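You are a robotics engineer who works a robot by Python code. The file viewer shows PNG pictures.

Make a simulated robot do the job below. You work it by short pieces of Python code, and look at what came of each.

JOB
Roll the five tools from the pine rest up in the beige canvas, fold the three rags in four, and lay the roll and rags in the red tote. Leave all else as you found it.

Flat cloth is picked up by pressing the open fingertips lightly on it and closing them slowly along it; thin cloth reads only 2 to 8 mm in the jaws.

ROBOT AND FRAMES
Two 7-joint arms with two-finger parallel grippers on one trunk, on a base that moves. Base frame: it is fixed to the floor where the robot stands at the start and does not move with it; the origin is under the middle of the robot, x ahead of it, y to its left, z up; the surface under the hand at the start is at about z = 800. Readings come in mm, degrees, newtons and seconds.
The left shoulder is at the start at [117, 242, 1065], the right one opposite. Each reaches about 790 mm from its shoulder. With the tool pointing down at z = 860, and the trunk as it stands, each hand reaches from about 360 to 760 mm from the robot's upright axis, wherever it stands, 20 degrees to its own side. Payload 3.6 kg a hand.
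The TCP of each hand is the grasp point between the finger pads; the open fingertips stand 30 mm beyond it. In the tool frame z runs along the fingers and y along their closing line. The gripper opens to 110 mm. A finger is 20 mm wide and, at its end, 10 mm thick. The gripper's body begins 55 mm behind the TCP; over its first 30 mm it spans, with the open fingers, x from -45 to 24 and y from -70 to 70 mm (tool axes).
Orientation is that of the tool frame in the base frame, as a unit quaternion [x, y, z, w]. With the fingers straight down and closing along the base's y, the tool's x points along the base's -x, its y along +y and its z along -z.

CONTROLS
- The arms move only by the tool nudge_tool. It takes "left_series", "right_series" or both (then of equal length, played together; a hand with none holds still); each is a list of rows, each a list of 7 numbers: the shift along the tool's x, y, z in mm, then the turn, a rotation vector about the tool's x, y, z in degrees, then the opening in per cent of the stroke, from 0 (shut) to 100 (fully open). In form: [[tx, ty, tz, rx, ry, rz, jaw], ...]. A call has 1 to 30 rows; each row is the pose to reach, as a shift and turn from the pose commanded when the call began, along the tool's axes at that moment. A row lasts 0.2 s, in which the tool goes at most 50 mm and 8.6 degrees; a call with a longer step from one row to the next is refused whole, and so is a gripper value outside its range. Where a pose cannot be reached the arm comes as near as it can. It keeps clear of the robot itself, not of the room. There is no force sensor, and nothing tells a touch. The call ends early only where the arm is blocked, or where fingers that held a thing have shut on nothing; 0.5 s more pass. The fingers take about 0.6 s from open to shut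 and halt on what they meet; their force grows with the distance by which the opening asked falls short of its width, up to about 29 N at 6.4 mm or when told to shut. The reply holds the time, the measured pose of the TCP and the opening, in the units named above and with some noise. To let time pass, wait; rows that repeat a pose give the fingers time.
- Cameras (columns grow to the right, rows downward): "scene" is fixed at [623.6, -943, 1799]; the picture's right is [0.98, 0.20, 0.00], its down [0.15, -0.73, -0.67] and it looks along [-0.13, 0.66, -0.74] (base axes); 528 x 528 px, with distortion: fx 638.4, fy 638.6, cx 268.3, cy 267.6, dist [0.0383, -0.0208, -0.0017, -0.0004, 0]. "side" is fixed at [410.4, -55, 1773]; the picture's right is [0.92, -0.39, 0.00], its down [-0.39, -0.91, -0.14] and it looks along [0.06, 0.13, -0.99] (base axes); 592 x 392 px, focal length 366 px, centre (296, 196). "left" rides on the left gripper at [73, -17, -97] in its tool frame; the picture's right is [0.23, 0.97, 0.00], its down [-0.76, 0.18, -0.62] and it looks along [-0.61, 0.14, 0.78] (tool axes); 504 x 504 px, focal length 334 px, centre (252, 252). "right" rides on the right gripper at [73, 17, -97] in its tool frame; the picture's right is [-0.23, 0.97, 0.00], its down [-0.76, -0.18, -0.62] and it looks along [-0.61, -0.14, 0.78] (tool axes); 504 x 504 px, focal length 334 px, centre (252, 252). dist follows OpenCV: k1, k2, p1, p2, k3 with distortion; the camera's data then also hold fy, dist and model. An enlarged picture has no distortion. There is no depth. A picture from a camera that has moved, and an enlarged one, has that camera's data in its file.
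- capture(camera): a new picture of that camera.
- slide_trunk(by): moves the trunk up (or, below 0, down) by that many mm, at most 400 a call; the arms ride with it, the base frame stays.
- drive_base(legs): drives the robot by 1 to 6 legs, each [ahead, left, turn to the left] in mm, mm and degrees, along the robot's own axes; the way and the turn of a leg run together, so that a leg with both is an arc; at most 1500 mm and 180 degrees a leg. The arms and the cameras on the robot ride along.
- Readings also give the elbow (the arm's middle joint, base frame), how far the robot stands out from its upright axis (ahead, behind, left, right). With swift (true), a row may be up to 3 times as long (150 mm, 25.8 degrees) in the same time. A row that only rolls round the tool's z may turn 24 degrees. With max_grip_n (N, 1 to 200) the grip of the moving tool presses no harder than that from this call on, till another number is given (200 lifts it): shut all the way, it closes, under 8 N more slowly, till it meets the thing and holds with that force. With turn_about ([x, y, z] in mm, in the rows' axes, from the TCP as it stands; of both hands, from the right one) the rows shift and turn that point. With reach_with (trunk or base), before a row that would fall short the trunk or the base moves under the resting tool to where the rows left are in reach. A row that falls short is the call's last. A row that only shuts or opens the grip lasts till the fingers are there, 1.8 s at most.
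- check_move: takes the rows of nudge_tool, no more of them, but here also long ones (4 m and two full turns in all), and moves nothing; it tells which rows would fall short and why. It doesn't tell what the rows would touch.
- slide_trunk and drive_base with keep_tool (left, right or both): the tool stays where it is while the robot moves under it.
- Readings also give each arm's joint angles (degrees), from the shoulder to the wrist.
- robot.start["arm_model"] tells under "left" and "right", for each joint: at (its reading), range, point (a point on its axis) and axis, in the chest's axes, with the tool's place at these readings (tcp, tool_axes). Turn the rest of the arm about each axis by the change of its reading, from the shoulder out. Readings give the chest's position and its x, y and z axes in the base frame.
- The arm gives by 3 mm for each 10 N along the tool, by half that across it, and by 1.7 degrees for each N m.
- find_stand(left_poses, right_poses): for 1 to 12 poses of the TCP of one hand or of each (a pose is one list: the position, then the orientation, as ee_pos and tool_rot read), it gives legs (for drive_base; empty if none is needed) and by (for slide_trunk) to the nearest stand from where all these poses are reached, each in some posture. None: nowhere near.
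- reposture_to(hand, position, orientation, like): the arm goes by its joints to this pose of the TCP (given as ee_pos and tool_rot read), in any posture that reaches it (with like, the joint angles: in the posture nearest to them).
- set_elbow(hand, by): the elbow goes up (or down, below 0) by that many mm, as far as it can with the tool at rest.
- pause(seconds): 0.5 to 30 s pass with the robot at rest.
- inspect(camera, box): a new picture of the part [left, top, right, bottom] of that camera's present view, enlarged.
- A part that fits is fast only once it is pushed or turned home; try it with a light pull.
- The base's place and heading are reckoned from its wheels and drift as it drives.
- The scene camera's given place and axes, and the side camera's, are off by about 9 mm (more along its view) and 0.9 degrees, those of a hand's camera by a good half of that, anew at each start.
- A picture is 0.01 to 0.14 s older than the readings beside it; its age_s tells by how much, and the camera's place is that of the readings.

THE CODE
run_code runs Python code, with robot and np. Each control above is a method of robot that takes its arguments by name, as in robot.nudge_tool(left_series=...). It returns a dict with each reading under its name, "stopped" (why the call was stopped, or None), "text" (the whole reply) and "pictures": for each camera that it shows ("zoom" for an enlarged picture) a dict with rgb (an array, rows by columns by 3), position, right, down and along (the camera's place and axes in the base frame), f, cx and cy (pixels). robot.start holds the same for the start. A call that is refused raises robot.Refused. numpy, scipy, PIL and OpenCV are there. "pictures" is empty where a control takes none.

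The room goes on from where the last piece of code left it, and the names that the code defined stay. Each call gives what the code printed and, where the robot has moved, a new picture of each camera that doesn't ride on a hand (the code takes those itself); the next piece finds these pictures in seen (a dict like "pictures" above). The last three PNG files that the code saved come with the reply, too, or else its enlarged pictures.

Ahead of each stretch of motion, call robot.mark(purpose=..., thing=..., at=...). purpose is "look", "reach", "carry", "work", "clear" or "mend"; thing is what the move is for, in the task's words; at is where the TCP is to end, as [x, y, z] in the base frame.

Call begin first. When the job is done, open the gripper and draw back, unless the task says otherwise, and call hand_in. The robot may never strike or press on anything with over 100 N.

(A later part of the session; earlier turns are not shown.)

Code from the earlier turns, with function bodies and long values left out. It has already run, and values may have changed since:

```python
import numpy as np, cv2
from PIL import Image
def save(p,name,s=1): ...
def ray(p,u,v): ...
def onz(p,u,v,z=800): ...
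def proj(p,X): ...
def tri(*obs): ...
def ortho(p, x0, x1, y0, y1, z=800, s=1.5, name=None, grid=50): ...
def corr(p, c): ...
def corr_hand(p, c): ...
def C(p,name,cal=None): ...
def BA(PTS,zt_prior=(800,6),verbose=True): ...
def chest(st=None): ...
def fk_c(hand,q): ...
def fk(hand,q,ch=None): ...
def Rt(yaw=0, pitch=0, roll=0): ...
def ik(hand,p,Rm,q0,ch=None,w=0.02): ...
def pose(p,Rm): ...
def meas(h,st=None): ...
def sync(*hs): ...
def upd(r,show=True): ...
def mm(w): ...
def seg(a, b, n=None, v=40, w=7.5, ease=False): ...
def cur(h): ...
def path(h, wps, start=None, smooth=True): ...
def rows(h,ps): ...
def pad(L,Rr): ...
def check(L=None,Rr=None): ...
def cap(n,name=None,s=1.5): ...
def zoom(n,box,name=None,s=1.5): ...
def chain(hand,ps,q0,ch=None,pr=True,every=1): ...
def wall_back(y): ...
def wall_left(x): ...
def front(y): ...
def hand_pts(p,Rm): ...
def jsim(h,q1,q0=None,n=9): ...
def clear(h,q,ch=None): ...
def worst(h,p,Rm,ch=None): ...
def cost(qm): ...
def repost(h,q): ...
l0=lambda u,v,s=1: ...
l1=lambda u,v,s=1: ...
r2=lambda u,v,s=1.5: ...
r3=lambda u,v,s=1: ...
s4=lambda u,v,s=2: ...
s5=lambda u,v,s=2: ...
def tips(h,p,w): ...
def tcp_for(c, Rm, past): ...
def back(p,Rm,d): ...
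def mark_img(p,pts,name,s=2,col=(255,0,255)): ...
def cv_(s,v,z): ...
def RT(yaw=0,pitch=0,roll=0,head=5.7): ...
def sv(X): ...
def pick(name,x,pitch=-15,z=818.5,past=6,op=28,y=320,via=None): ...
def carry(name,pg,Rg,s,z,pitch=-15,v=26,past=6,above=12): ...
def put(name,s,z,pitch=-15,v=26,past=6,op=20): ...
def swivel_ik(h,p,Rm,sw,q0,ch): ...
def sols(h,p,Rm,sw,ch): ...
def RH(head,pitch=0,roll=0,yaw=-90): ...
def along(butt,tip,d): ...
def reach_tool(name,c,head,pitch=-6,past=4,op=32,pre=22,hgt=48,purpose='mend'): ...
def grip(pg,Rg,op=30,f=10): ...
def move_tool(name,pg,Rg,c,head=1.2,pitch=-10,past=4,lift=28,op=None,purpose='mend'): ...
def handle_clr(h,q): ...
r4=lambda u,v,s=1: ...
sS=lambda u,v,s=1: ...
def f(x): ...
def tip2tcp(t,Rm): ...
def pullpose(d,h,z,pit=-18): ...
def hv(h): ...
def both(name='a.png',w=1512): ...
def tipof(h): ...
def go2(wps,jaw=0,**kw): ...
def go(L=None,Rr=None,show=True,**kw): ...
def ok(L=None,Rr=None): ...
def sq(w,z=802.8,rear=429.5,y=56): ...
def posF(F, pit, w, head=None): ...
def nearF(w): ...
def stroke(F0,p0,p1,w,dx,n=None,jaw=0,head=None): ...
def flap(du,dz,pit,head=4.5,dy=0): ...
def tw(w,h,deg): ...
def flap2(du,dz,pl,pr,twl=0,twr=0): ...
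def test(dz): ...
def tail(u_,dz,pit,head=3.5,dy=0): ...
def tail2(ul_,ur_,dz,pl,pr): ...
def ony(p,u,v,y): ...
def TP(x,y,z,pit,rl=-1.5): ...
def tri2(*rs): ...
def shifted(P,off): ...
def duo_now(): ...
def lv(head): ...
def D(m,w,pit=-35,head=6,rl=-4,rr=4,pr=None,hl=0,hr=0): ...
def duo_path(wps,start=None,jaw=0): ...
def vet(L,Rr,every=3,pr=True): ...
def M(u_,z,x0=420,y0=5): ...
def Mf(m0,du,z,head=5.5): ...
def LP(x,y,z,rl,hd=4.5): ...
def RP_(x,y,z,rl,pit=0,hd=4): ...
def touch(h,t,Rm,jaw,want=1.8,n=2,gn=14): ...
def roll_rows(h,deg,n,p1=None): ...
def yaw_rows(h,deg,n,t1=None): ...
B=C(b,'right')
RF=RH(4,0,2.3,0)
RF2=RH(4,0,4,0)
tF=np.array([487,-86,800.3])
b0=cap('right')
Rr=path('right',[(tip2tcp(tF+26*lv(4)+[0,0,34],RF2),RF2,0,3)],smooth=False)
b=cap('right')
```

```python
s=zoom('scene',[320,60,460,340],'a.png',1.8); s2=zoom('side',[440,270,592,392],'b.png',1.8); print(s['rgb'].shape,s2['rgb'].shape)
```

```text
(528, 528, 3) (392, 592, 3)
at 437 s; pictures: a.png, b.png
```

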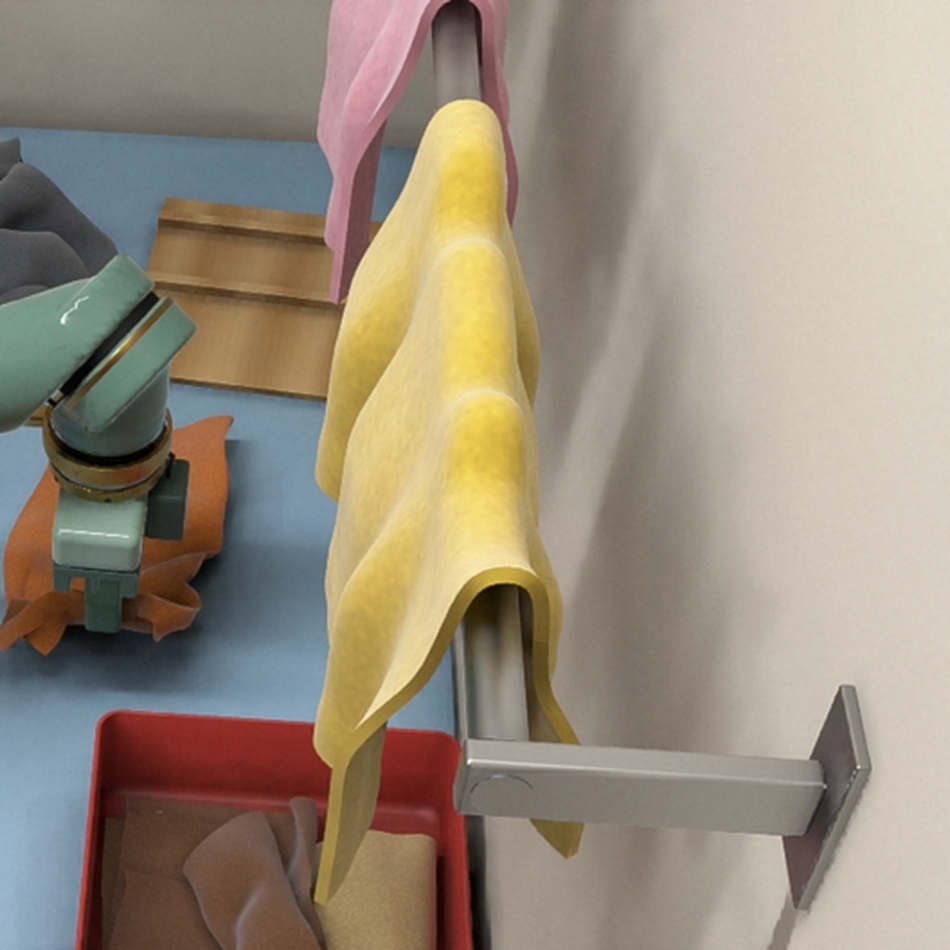

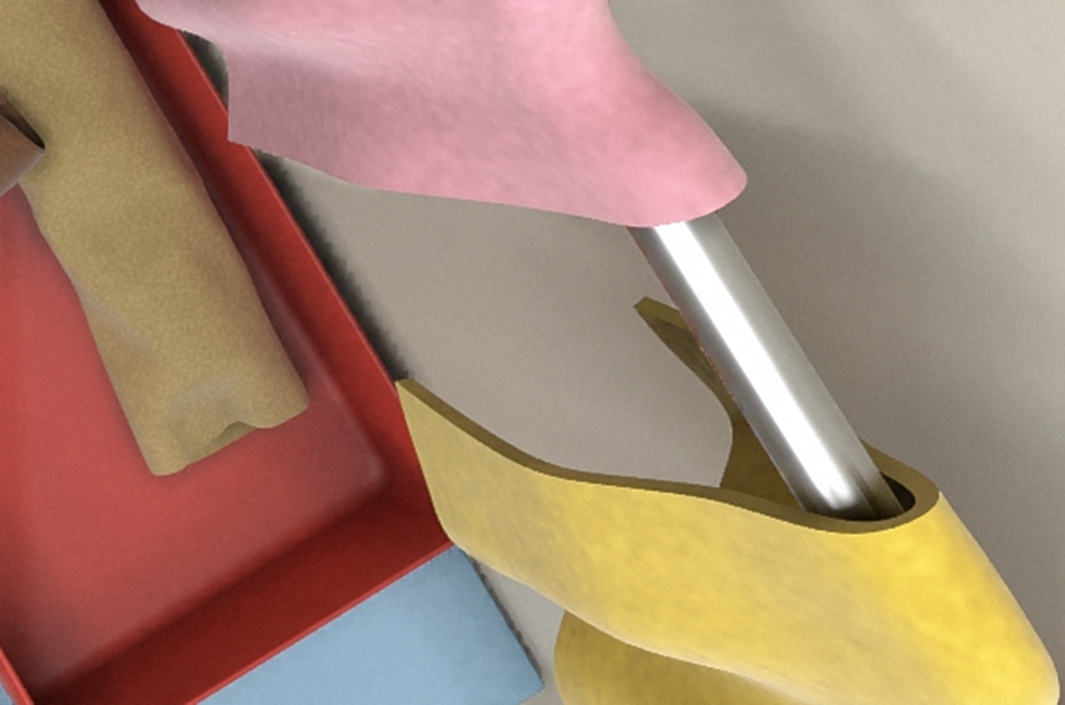

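```python
print(tri2((C(s,'scene'),318/1.8,482/1.8),(C(s2,'side'),450/1.8,540/1.8)))
print(tri2((C(s,'scene'),333/1.8,302/1.8),(C(s2,'side'),230/1.8,141/1.8)))
for z in(1180,1200): print(onz(C(s,'scene'),320/1.8,903/1.8,z),onz(C(s2,'side'),398/1.8,381/1.8,z),onz(C(s,'scene'),315/1.8,745/1.8,z))
Rr=path('right',[(*RP_(485,-48,900,3,0),0,2),(*RP_(492,-45,1000,2,-8),0,3),(*RP_(515,-70,1072,1,-20),0,3),(*RP_(556,-150,1086,0,-25,5),0,3),(*RP_(580,-300,1086,0,-24,6),0,5),(*RP_(596,-420,1072,0,-21,6),0,4),(*RP_(602,-462,1050,0,-16,6),0,3)])
vet(None,Rr,every=3)
```

```text
(array([ 601.9, -327.9, 1214.8]), [0.1, 0.1])
(array([ 595.3, -216.8, 1212.3]), [0.4, 0.4])
[ 625.  -498.6 1180. ] [ 619.4 -301.6 1180. ] [ 615.3 -428.9 1180. ]
[ 624.8 -513.  1200. ] [ 612.6 -293.6 1200. ] [ 615.4 -445.6 1200. ]
[485, -56, 897] e0.0 [39, -15, -25, 55, 43, -111, 67] elb [247, -230, 1100] wr [486, -67, 1087]
[487, -47, 996] e0.0 [37, -21, -19, 73, 44, -135, 77] elb [234, -202, 1105] wr [470, -56, 1186]
[499, -63, 1077] e0.0 [38, -21, -20, 87, 48, -147, 84] elb [238, -202, 1108] wr [447, -71, 1259]
[531, -124, 1109] e0.0 [40, -14, -18, 95, 50, -147, 78] elb [256, -238, 1103] wr [456, -132, 1283]
[553, -211, 1113] e0.0 [40, -5, -10, 100, 57, -148, 70] elb [267, -287, 1096] wr [474, -218, 1286]
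[568, -301, 1113] e0.0 [40, 3, -1, 100, 64, -148, 61] elb [274, -336, 1097] wr [491, -309, 1286]
[581, -391, 1103] e0.0 [41, 12, 6, 93, 68, -144, 51] elb [279, -390, 1107] wr [511, -398, 1280]
[591, -449, 1086] e0.0 [44, 19, 8, 83, 68, -139, 43] elb [285, -423, 1122] wr [534, -455, 1267]
[594, -463, 1079] e0.0 [45, 20, 8, 79, 67, -137, 40] elb [288, -430, 1129] wr [542, -468, 1262]
right max|q6| 149 max q4 100
check: every row is in reach
at 437 s; pictures: scene, side
```

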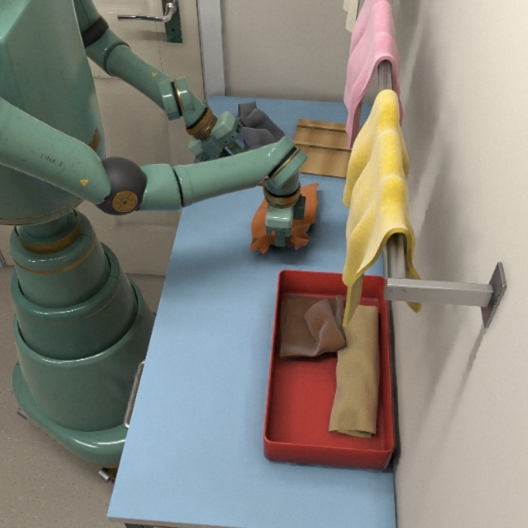

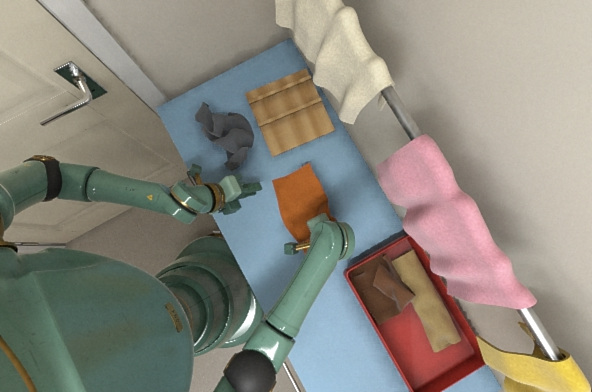

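```python
Rr=path('right',[(*RP_(485,-48,900,3,0),0,2),(*RP_(492,-45,1000,2,-8),0,3),(*RP_(515,-70,1072,1,-20),0,3),(*RP_(556,-150,1088,0,-25,5),0,3),(*RP_(580,-300,1088,0,-24,6),0,5),(*RP_(594,-410,1084,0,-23,6),0,4),(*RP_(598,-445,1080,0,-22,6),0,3)])
ok(None,Rr)
robot.mark(purpose='carry',thing='orange rag',at=[float(v) for v in Rr[-1][0]])
go(None,Rr,max_grip_n=16)
robot.pause(seconds=1.0)
b=cap('right','a.png'); s=zoom('scene',[230,250,430,480],'b.png',1.6); s2=zoom('side',[330,260,500,392],'c.png',1.6)
```

```text
check: every row is in reach
t 441.8 stopped None
  left [356.4 116.4 873.3] err [-0.4 -0.1  1.1] ang 0.6 w 16.0 q [-4, 29, -34, 113, 10, -65, -25] elb [-14, 273, 1045]
  right [ 587.1 -445.7 1108.9] err [0.3 0.5 1.1] ang 0.2 w 3.8 q [42, 31, -4, 89, 79, -131, 51] elb [270, -478, 1136]
at 444 s; pictures: scene, side, a.png, b.png, c.png
```

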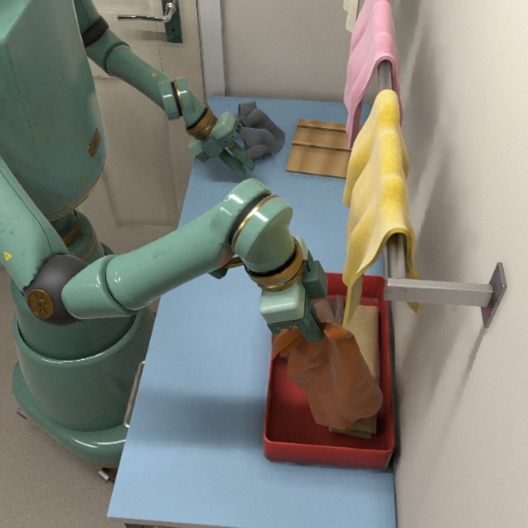

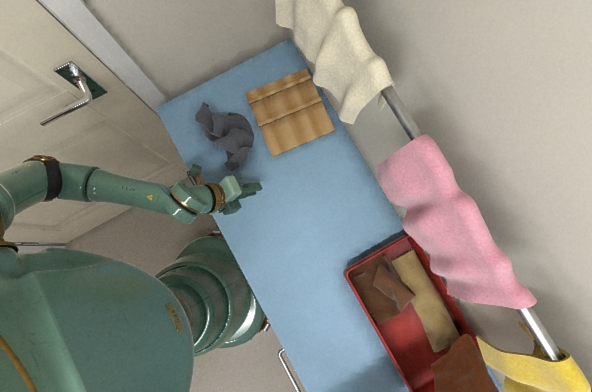

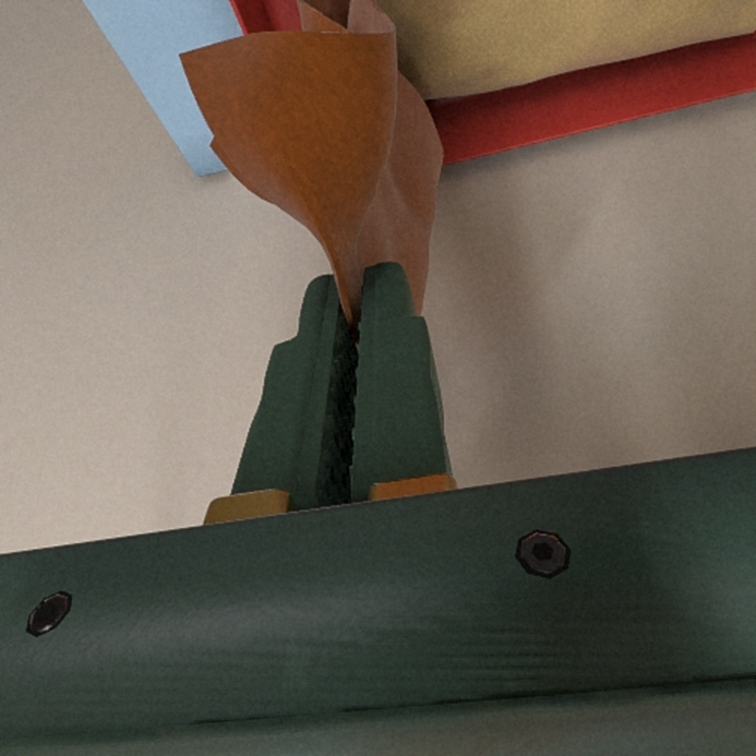

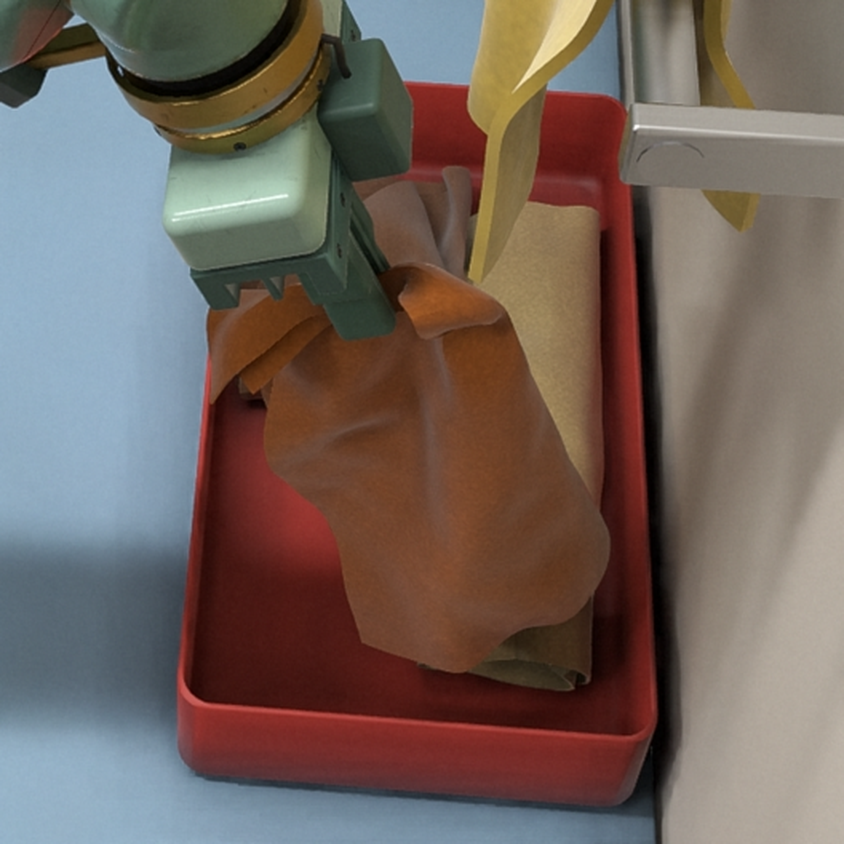

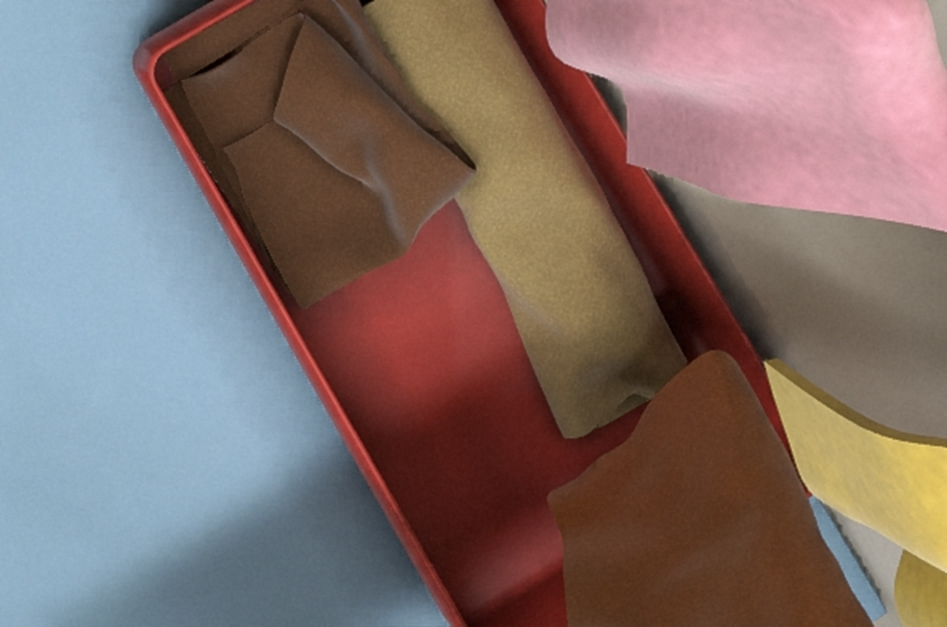

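```python
SS=C(s,'scene');S2=C(s2,'side')
print(tri2((SS,360/1.6,641/1.6),(S2,548/1.6,497/1.6)))
print(tri2((SS,608/1.6,545/1.6),(S2,718/1.6,351/1.6)))
for uv in[(360,641),(460,672),(560,622),(608,550),(330,520),(266,450),(500,310),(212,402)]: print(uv,ony(SS,uv[0]/1.6,uv[1]/1.6,-450))
for uv in[(548,497),(640,410),(718,351)]: print(uv,onz(S2,uv[0]/1.6,uv[1]/1.6,880),onz(S2,uv[0]/1.6,uv[1]/1.6,905))
a=cap('left','a.png',2); print(meas('left'))
```

```text
(array([ 601.7, -455.4,  837.3]), [0.9, 0.9])
(array([ 702.5, -409.5,  876.5]), [1.1, 1.1])
(360, 641) [ 600.6 -450.   826.3]
(460, 672) [ 646.7 -450.   813.4]
(560, 622) [ 684.2 -450.   875.3]
(608, 550) [ 695.7 -450.   942. ]
(330, 520) [ 582.4 -450.   928.4]
(266, 450) [ 554.2 -450.   975.2]
(500, 310) [ 636.3 -450.  1096.8]
(212, 402) [ 532.  -450.  1004.4]
(548, 497) [ 593.9 -437.4  880. ] [ 588.9 -427.   905. ]
(640, 410) [ 654.1 -418.2  880. ] [ 647.4 -408.3  905. ]
(718, 351) [ 702.5 -408.   880. ] [ 694.5 -398.4  905. ]
(array([356.4, 116.4, 873.3]), Rotation.from_matrix(array([[-0.1,  0.7,  0.7],
                            [ 1. ,  0.1, -0. ],
                            [-0.1,  0.7, -0.7]])))
at 444 s; pictures: a.png
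```

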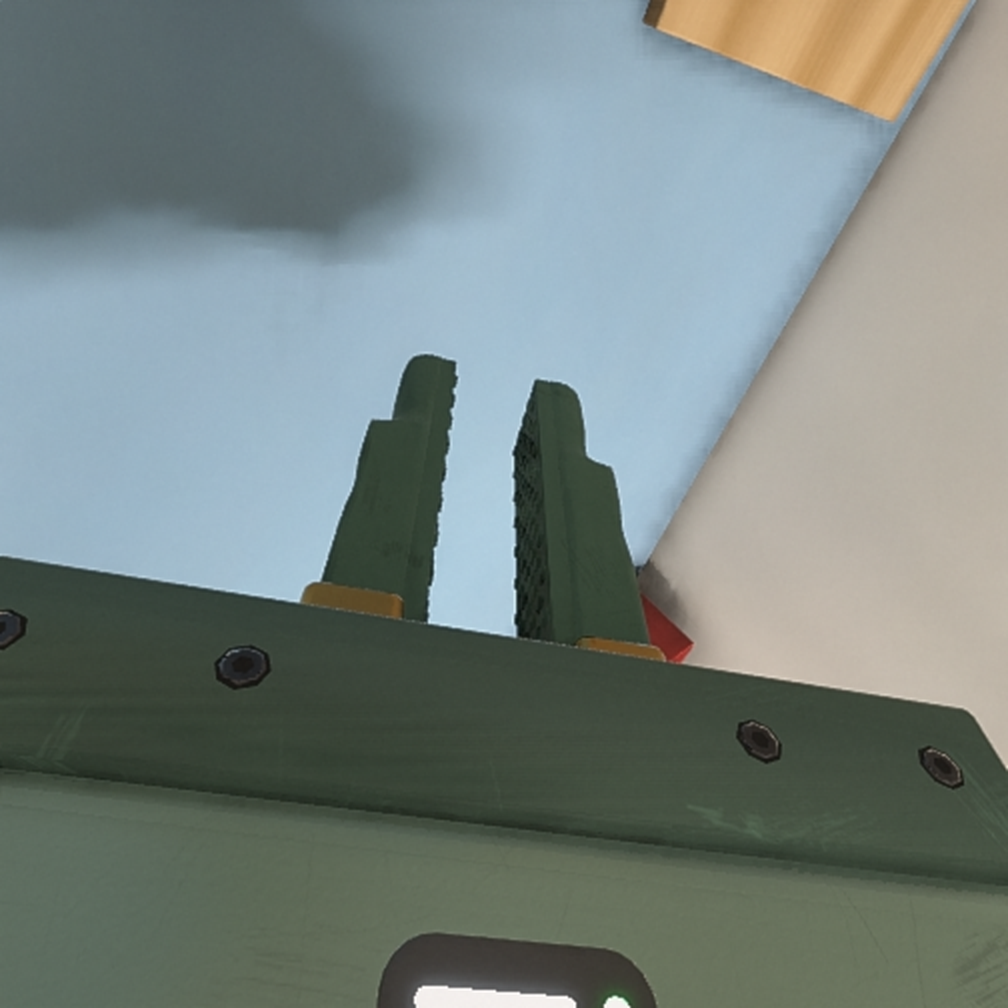

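```python
Rr=path('right',[(*RP_(580,-468,1062,0,-7,4),0,5)])
vet(None,Rr,every=4)
go(None,Rr,max_grip_n=16)
robot.pause(seconds=0.7)
b=cap('right','a.png'); s=zoom('scene',[230,280,420,480],'b.png',1.6); s2=zoom('side',[350,280,500,392],'c.png',1.6)
```

```text
[585, -451, 1105] e0.0 [43, 31, -4, 87, 81, -134, 52] elb [273, -478, 1140] wr [523, -457, 1284]
[576, -468, 1092] e0.0 [49, 32, -9, 76, 92, -147, 61] elb [290, -480, 1161] wr [553, -470, 1280]
right max|q6| 147 max q4 87
check: every row is in reach
t 446.5 stopped None
  left [356.5 116.3 873.3] err [-0.3 -0.2  1.1] ang 0.6 w 16.0 q [-4, 29, -34, 113, 10, -65, -25] elb [-14, 273, 1045]
  right [ 576.6 -467.4 1092.7] err [0.2 0.9 0.9] ang 0.3 w 3.8 q [49, 32, -9, 76, 92, -147, 61] elb [289, -480, 1161]
at 447 s; pictures: scene, side, a.png, b.png, c.png
```

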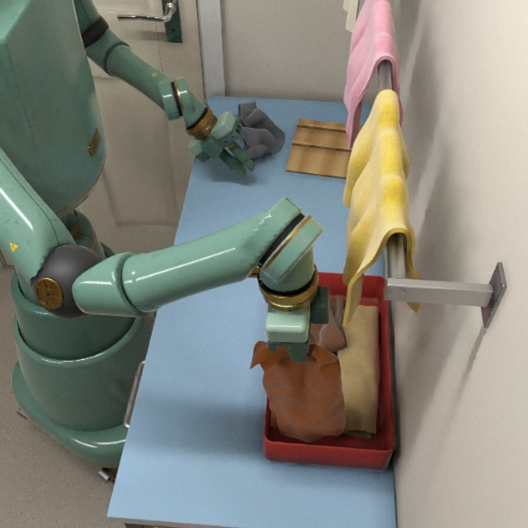

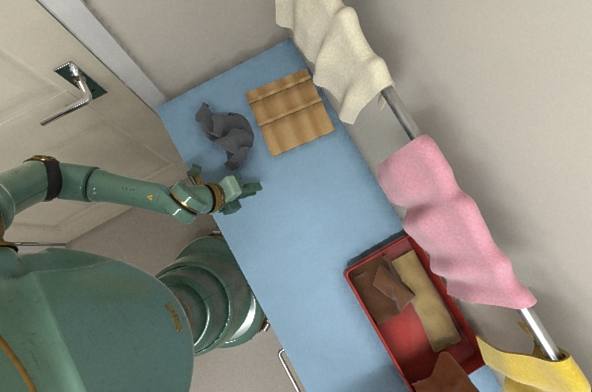

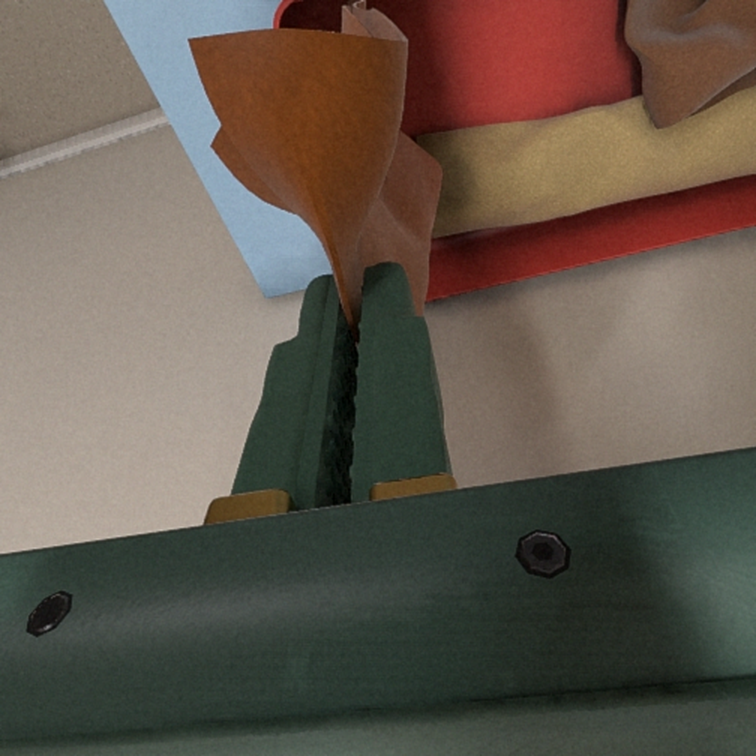

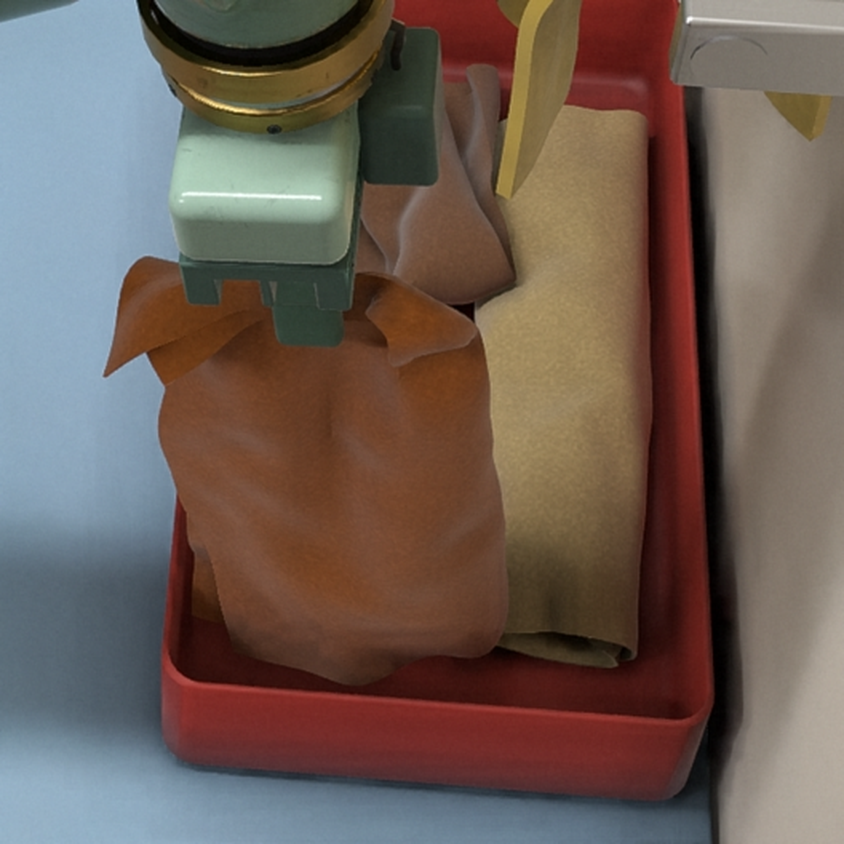

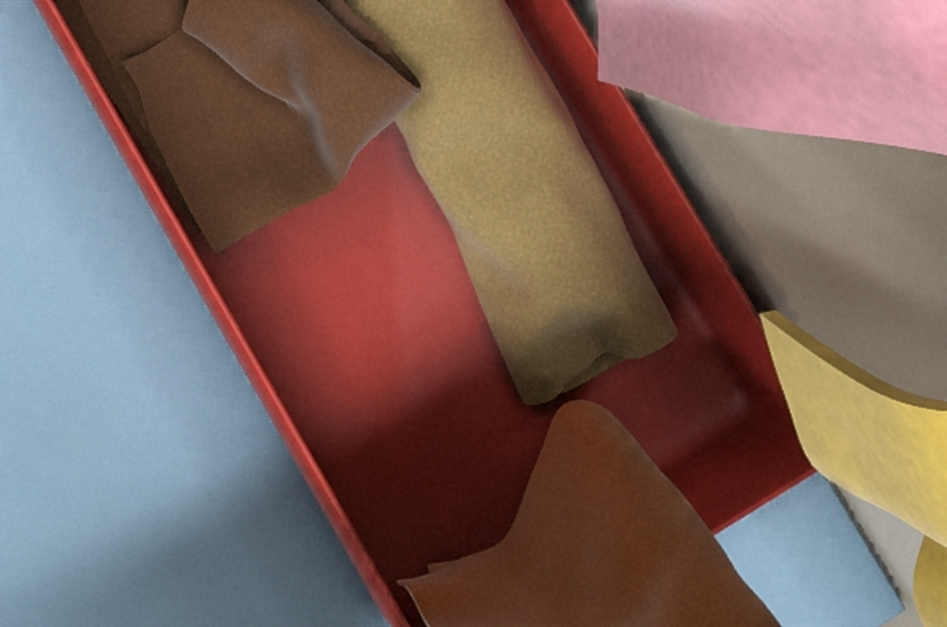

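```python
SS=C(s,'scene');S2=C(s2,'side')
print(tri2((SS,193/1.6,617/1.6),(S2,398/1.6,581/1.6)))
print(tri2((SS,232/1.6,648/1.6),(S2,428/1.6,566/1.6)))
print(tri2((SS,500/1.6,645/1.6),(S2,580/1.6,401/1.6)))
print(tri2((SS,355/1.6,683/1.6),(S2,500/1.6,543/1.6)))
Rr=path('right',[(*RP_(586,-468,1036,0,-7,4),0,2),(*RP_(587,-445,1016,-2,-7,5),0,2),(*RP_(586,-405,980,-4,-6,6),0,3),(*RP_(583,-355,940,-5,-6,6),0,3),(*RP_(580,-325,912,-5,-6,6),0,3)])
vet(None,Rr,every=3)
```

```text
(array([ 536.7, -474.3,  844.7]), [2.3, 2.3])
(array([ 552.9, -478.7,  833.6]), [2.5, 2.5])
(array([ 651.7, -449.5,  815.1]), [0.0, 0.0])
(array([ 594.2, -483.3,  828.5]), [4.7, 4.7])
[579, -468, 1079] e0.0 [48, 31, -9, 74, 88, -143, 57] elb [289, -477, 1158] wr [556, -470, 1267]
[583, -444, 1045] e0.0 [46, 28, -12, 74, 79, -135, 53] elb [286, -463, 1143] wr [560, -439, 1234]
[583, -403, 1009] e0.0 [44, 24, -16, 73, 73, -130, 52] elb [285, -441, 1129] wr [561, -391, 1198]
[580, -354, 971] e0.0 [43, 20, -21, 71, 65, -122, 53] elb [282, -415, 1116] wr [558, -340, 1159]
[577, -323, 942] e0.0 [42, 17, -24, 67, 61, -116, 53] elb [281, -398, 1109] wr [555, -308, 1130]
right max|q6| 143 max q4 74
check: every row is in reach
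at 447 s; pictures: scene, side
```

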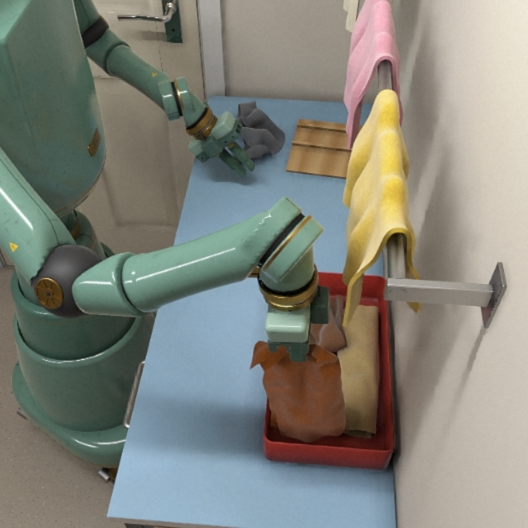

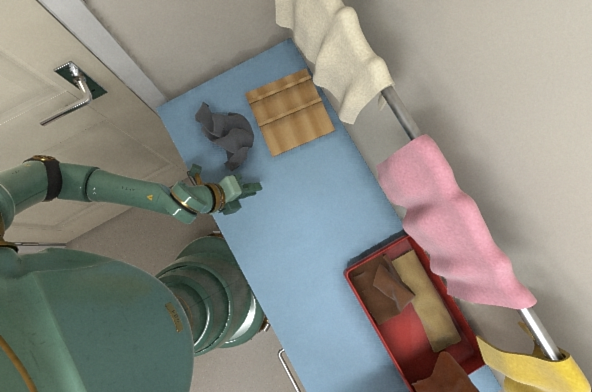

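```python
Rr=path('right',[(*RP_(584,-472,1036,0,-7,4),0,2),(*RP_(585,-420,1017,-2,-7,5),0,3),(*RP_(584,-366,992,-5,-6,6),0,3),(*RP_(581,-322,955,-6,-6,6),0,3),(*RP_(578,-296,915,-6,-6,6),0,3)])
ok(None,Rr)
robot.mark(purpose='work',thing='orange rag',at=[float(v) for v in Rr[-1][0]])
go(None,Rr,max_grip_n=16)
b=cap('right','a.png'); s=zoom('scene',[240,290,410,470],'b.png',1.6); s2=zoom('side',[350,270,500,392],'c.png',1.6)
```

```text
check: every row is in reach
t 451.1 stopped None
  left [356.5 116.3 873.3] err [-0.3 -0.2  1.1] ang 0.6 w 16.0 q [-4, 29, -34, 113, 10, -65, -25] elb [-14, 273, 1045]
  right [ 574.1 -292.6  945.7] err [-0.5  0.6  1. ] ang 0.2 w 3.8 q [43, 14, -27, 68, 61, -118, 58] elb [285, -383, 1110]
at 451 s; pictures: scene, side, a.png, b.png, c.png
```

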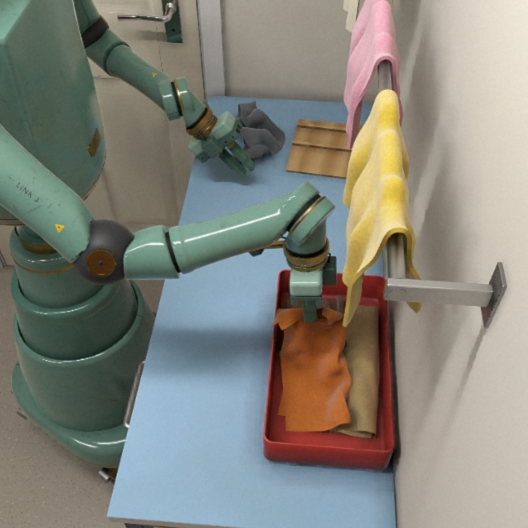

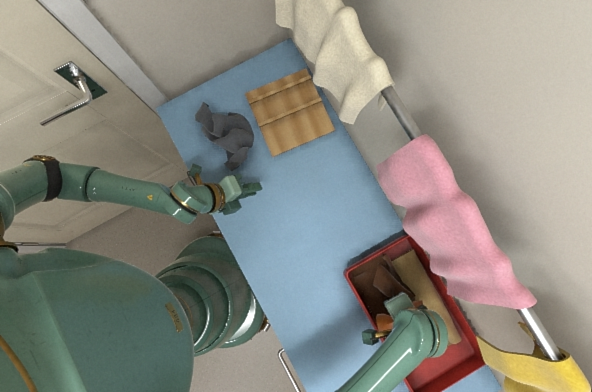

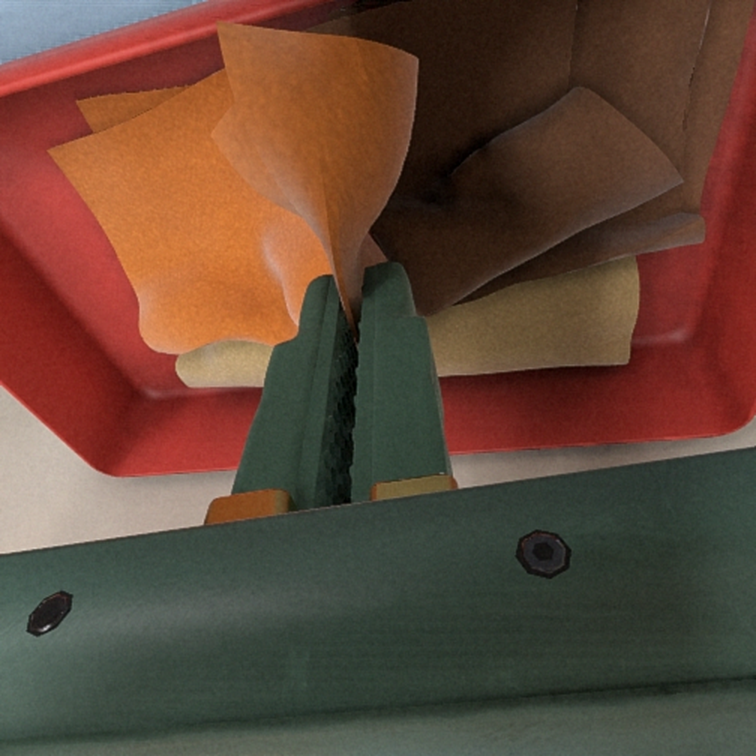

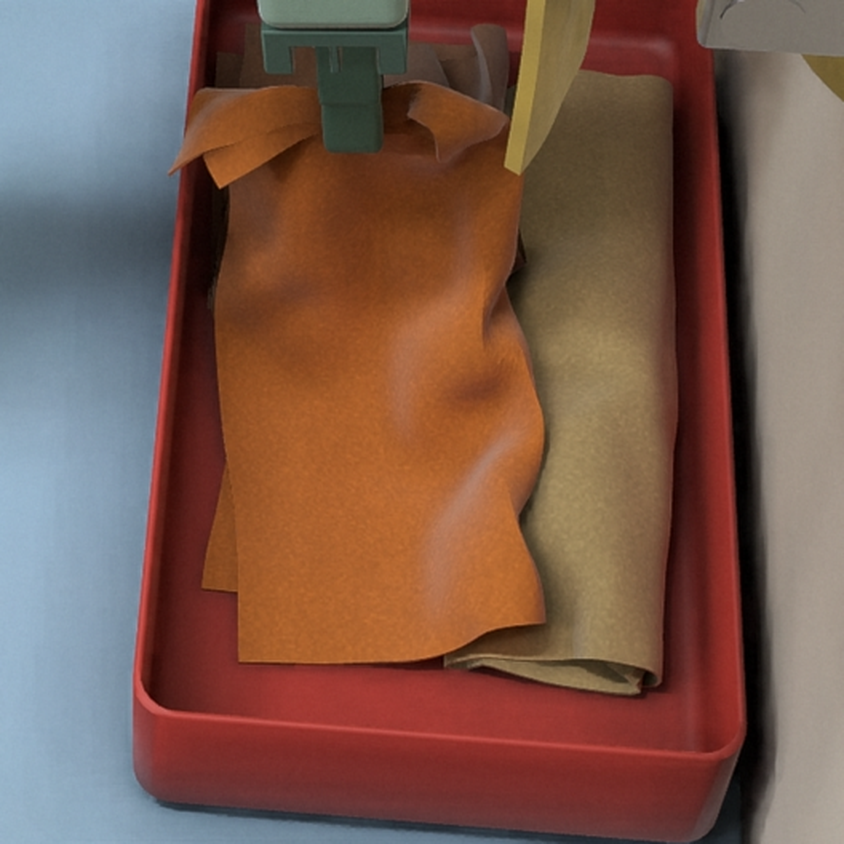

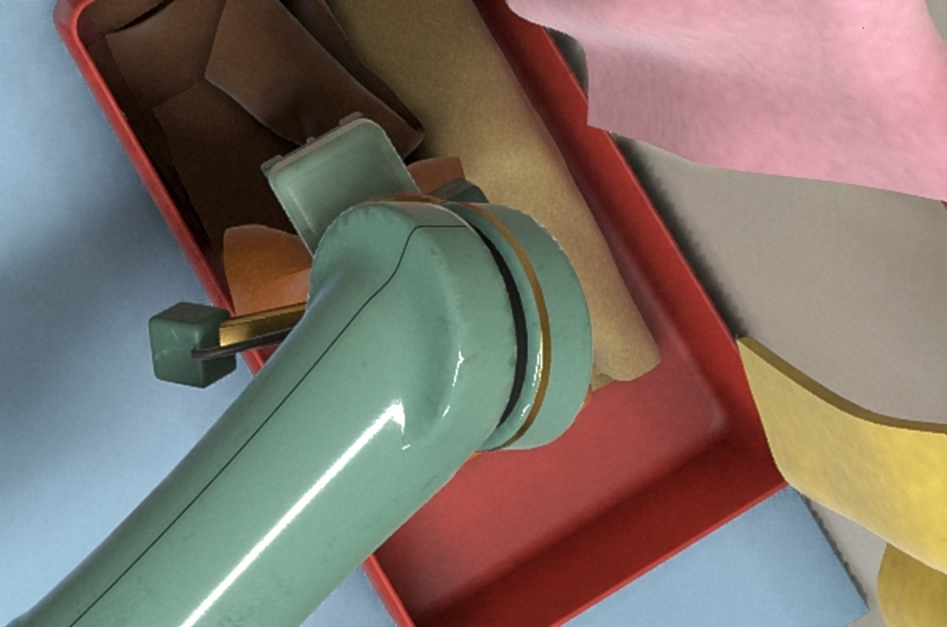

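```python
SS=C(s,'scene');B=C(b,'right')
for uv in[(203,588),(240,662),(400,662),(545,622)]: print(uv,onz(SS,uv[0]/1.6,uv[1]/1.6,807))
for uv in[(76,101),(48,151),(135,290),(150,350)]: print(uv,onz(B,uv[0]/1.5,uv[1]/1.5,810))
print('head corners',tri2((shifted(SS,[10,4,3]),168/1.6,175/1.6),(B,218/1.5,22/1.5)),tri2((shifted(SS,[10,4,3]),220/1.6,187/1.6),(B,212/1.5,140/1.5)))
_=ortho(SS,490,720,-520,-280,z=807,s=4,grid=20,name='a.png')
```

```text
(203, 588) [ 540.  -434.6  807. ]
(240, 662) [ 558.  -460.4  807. ]
(400, 662) [ 613.8 -449.7  807. ]
(545, 622) [ 662.7 -424.6  807. ]
(76, 101) [ 546.  -422.2  810. ]
(48, 151) [ 563.8 -446.9  810. ]
(135, 290) [ 639.2 -443.   810. ]
(150, 350) [ 683.1 -455.3  810. ]
head corners (array([ 514.7, -318.6,  902. ]), [0.9, 0.9]) (array([ 535.1, -325.4,  909.4]), [0.8, 0.8])
at 451 s; pictures: a.png
```

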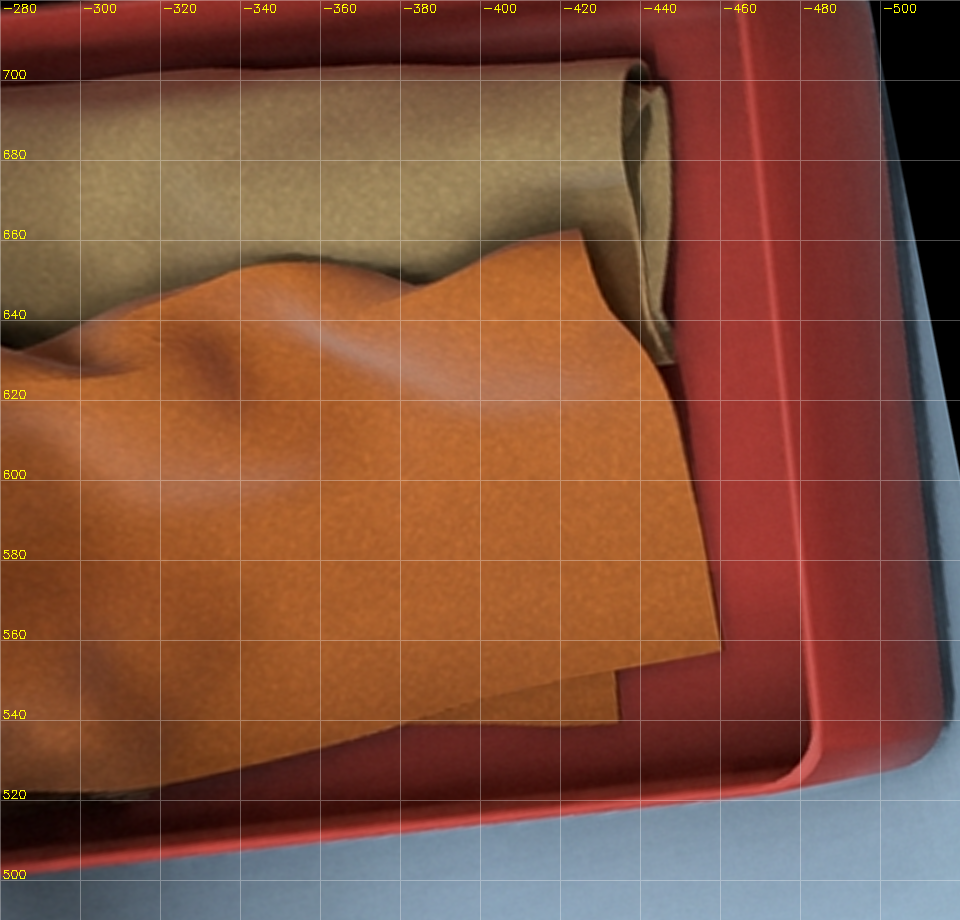

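```python
Rr=path('right',[(*RP_(585,-326,915,-4,-7,7),0,2),(*RP_(595,-364,893,0,-8,8),0,2),(*RP_(603,-392,857,3,-9,8),0,3),(*RP_(606,-401,824,4,-10,8),0,3)])
vet(None,Rr,every=3)
robot.mark(purpose='work',thing='orange rag',at=[float(v) for v in Rr[-1][0]])
go(None,Rr,max_grip_n=16)
b=cap('right','a.png'); s=zoom('scene',[250,320,400,470],'b.png',1.6)
```

```text
[578, -309, 945] e0.0 [43, 16, -27, 68, 61, -116, 54] elb [284, -394, 1111] wr [555, -295, 1133]
[590, -363, 922] e0.0 [43, 22, -23, 61, 63, -104, 39] elb [281, -423, 1117] wr [564, -366, 1111]
[598, -393, 887] e0.0 [44, 22, -23, 49, 61, -91, 26] elb [286, -426, 1124] wr [570, -407, 1074]
[601, -404, 853] e0.0 [47, 21, -23, 36, 59, -79, 15] elb [296, -416, 1131] wr [570, -421, 1040]
right max|q6| 116 max q4 68
check: every row is in reach
t 453.5 stopped None
  left [356.6 116.2 873.3] err [-0.2 -0.3  1.1] ang 0.6 w 16.0 q [-4, 29, -34, 113, 10, -65, -25] elb [-14, 273, 1045]
  right [ 600.8 -403.5  854.5] err [-0.3  0.3  1. ] ang 0.1 w 3.8 q [46, 21, -23, 37, 59, -80, 16] elb [294, -417, 1130]
at 453 s; pictures: scene, side, a.png, b.png
```

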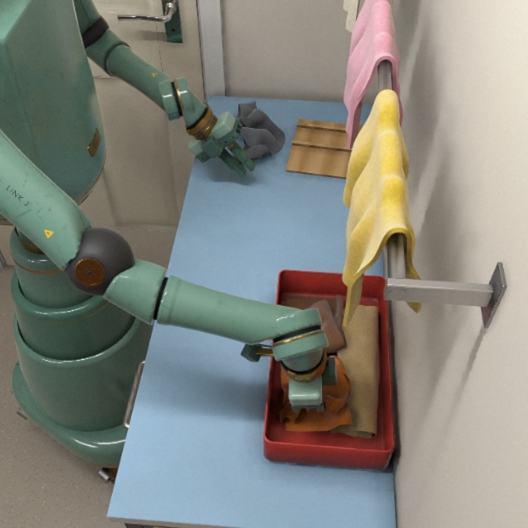

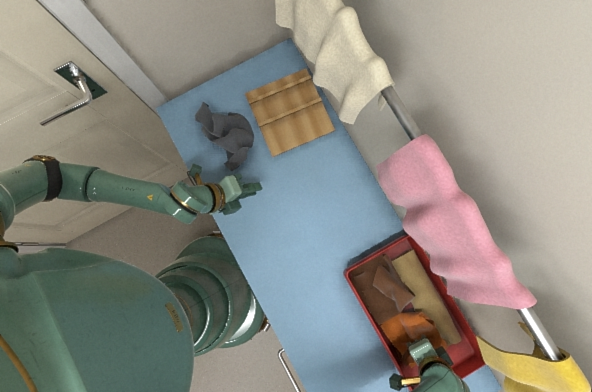

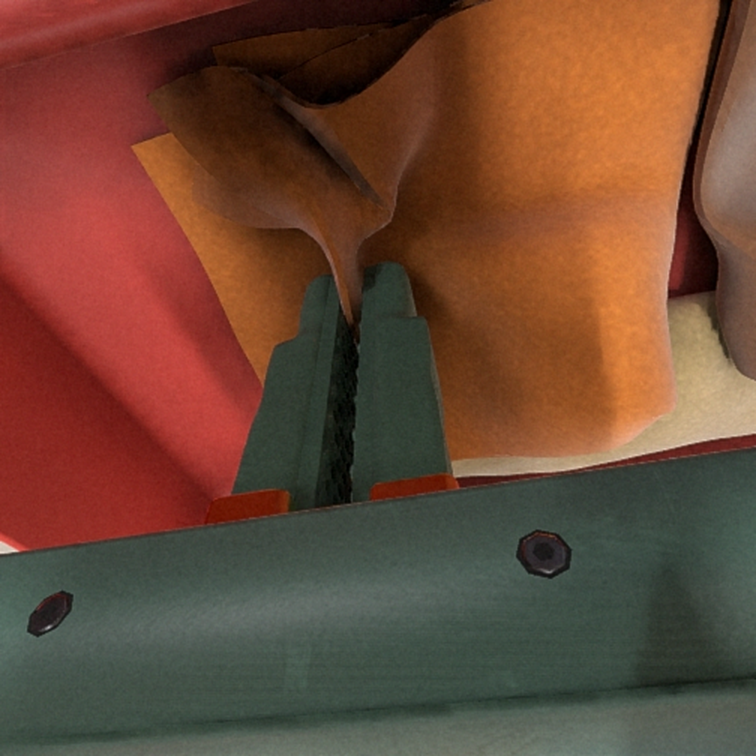

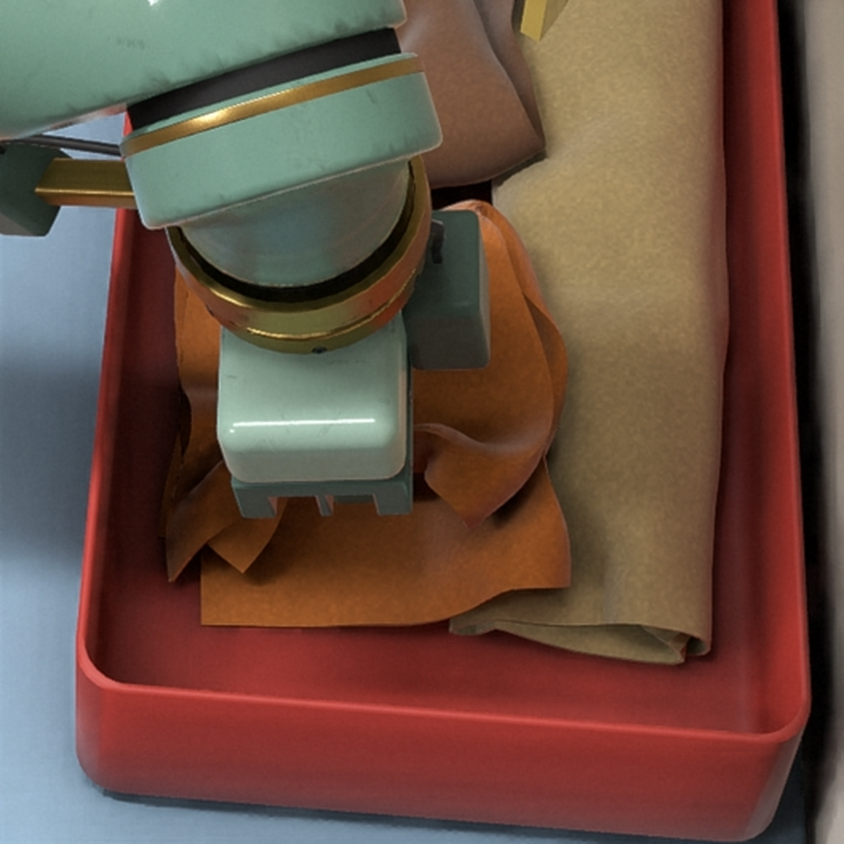

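```python
Rr=path('right',[(*RP_(607,-403,817,4,-10,8),0,1),(*RP_(610,-426,817,4,-10,8),50,4),(*RP_(611,-432,822,4,-10,8),52,1),(*RP_(603,-425,880,3,-10,7),52,2)],smooth=False)
ok(None,Rr)
robot.mark(purpose='clear',thing='orange rag',at=[float(v) for v in Rr[-1][0]])
go(None,Rr,max_grip_n=16)
b=cap('right','a.png'); s=zoom('scene',[250,320,400,470],'b.png',1.6); B=C(b,'right'); _=ortho(B,510,720,-490,-280,z=815,s=4,grid=20,name='c.png')
```

```text
check: every row is in reach
t 455.5 stopped None
  left [356.5 116.4 873.2] err [-0.3 -0.1  1. ] ang 0.6 w 16.0 q [-4, 29, -34, 113, 10, -65, -25] elb [-14, 273, 1045]
  right [ 598.2 -427.1  910.7] err [0.2 0.1 1.2] ang 0.3 w 50.6 q [43, 26, -19, 53, 64, -95, 26] elb [278, -448, 1126]
at 455 s; pictures: scene, side, a.png, b.png, c.png
```

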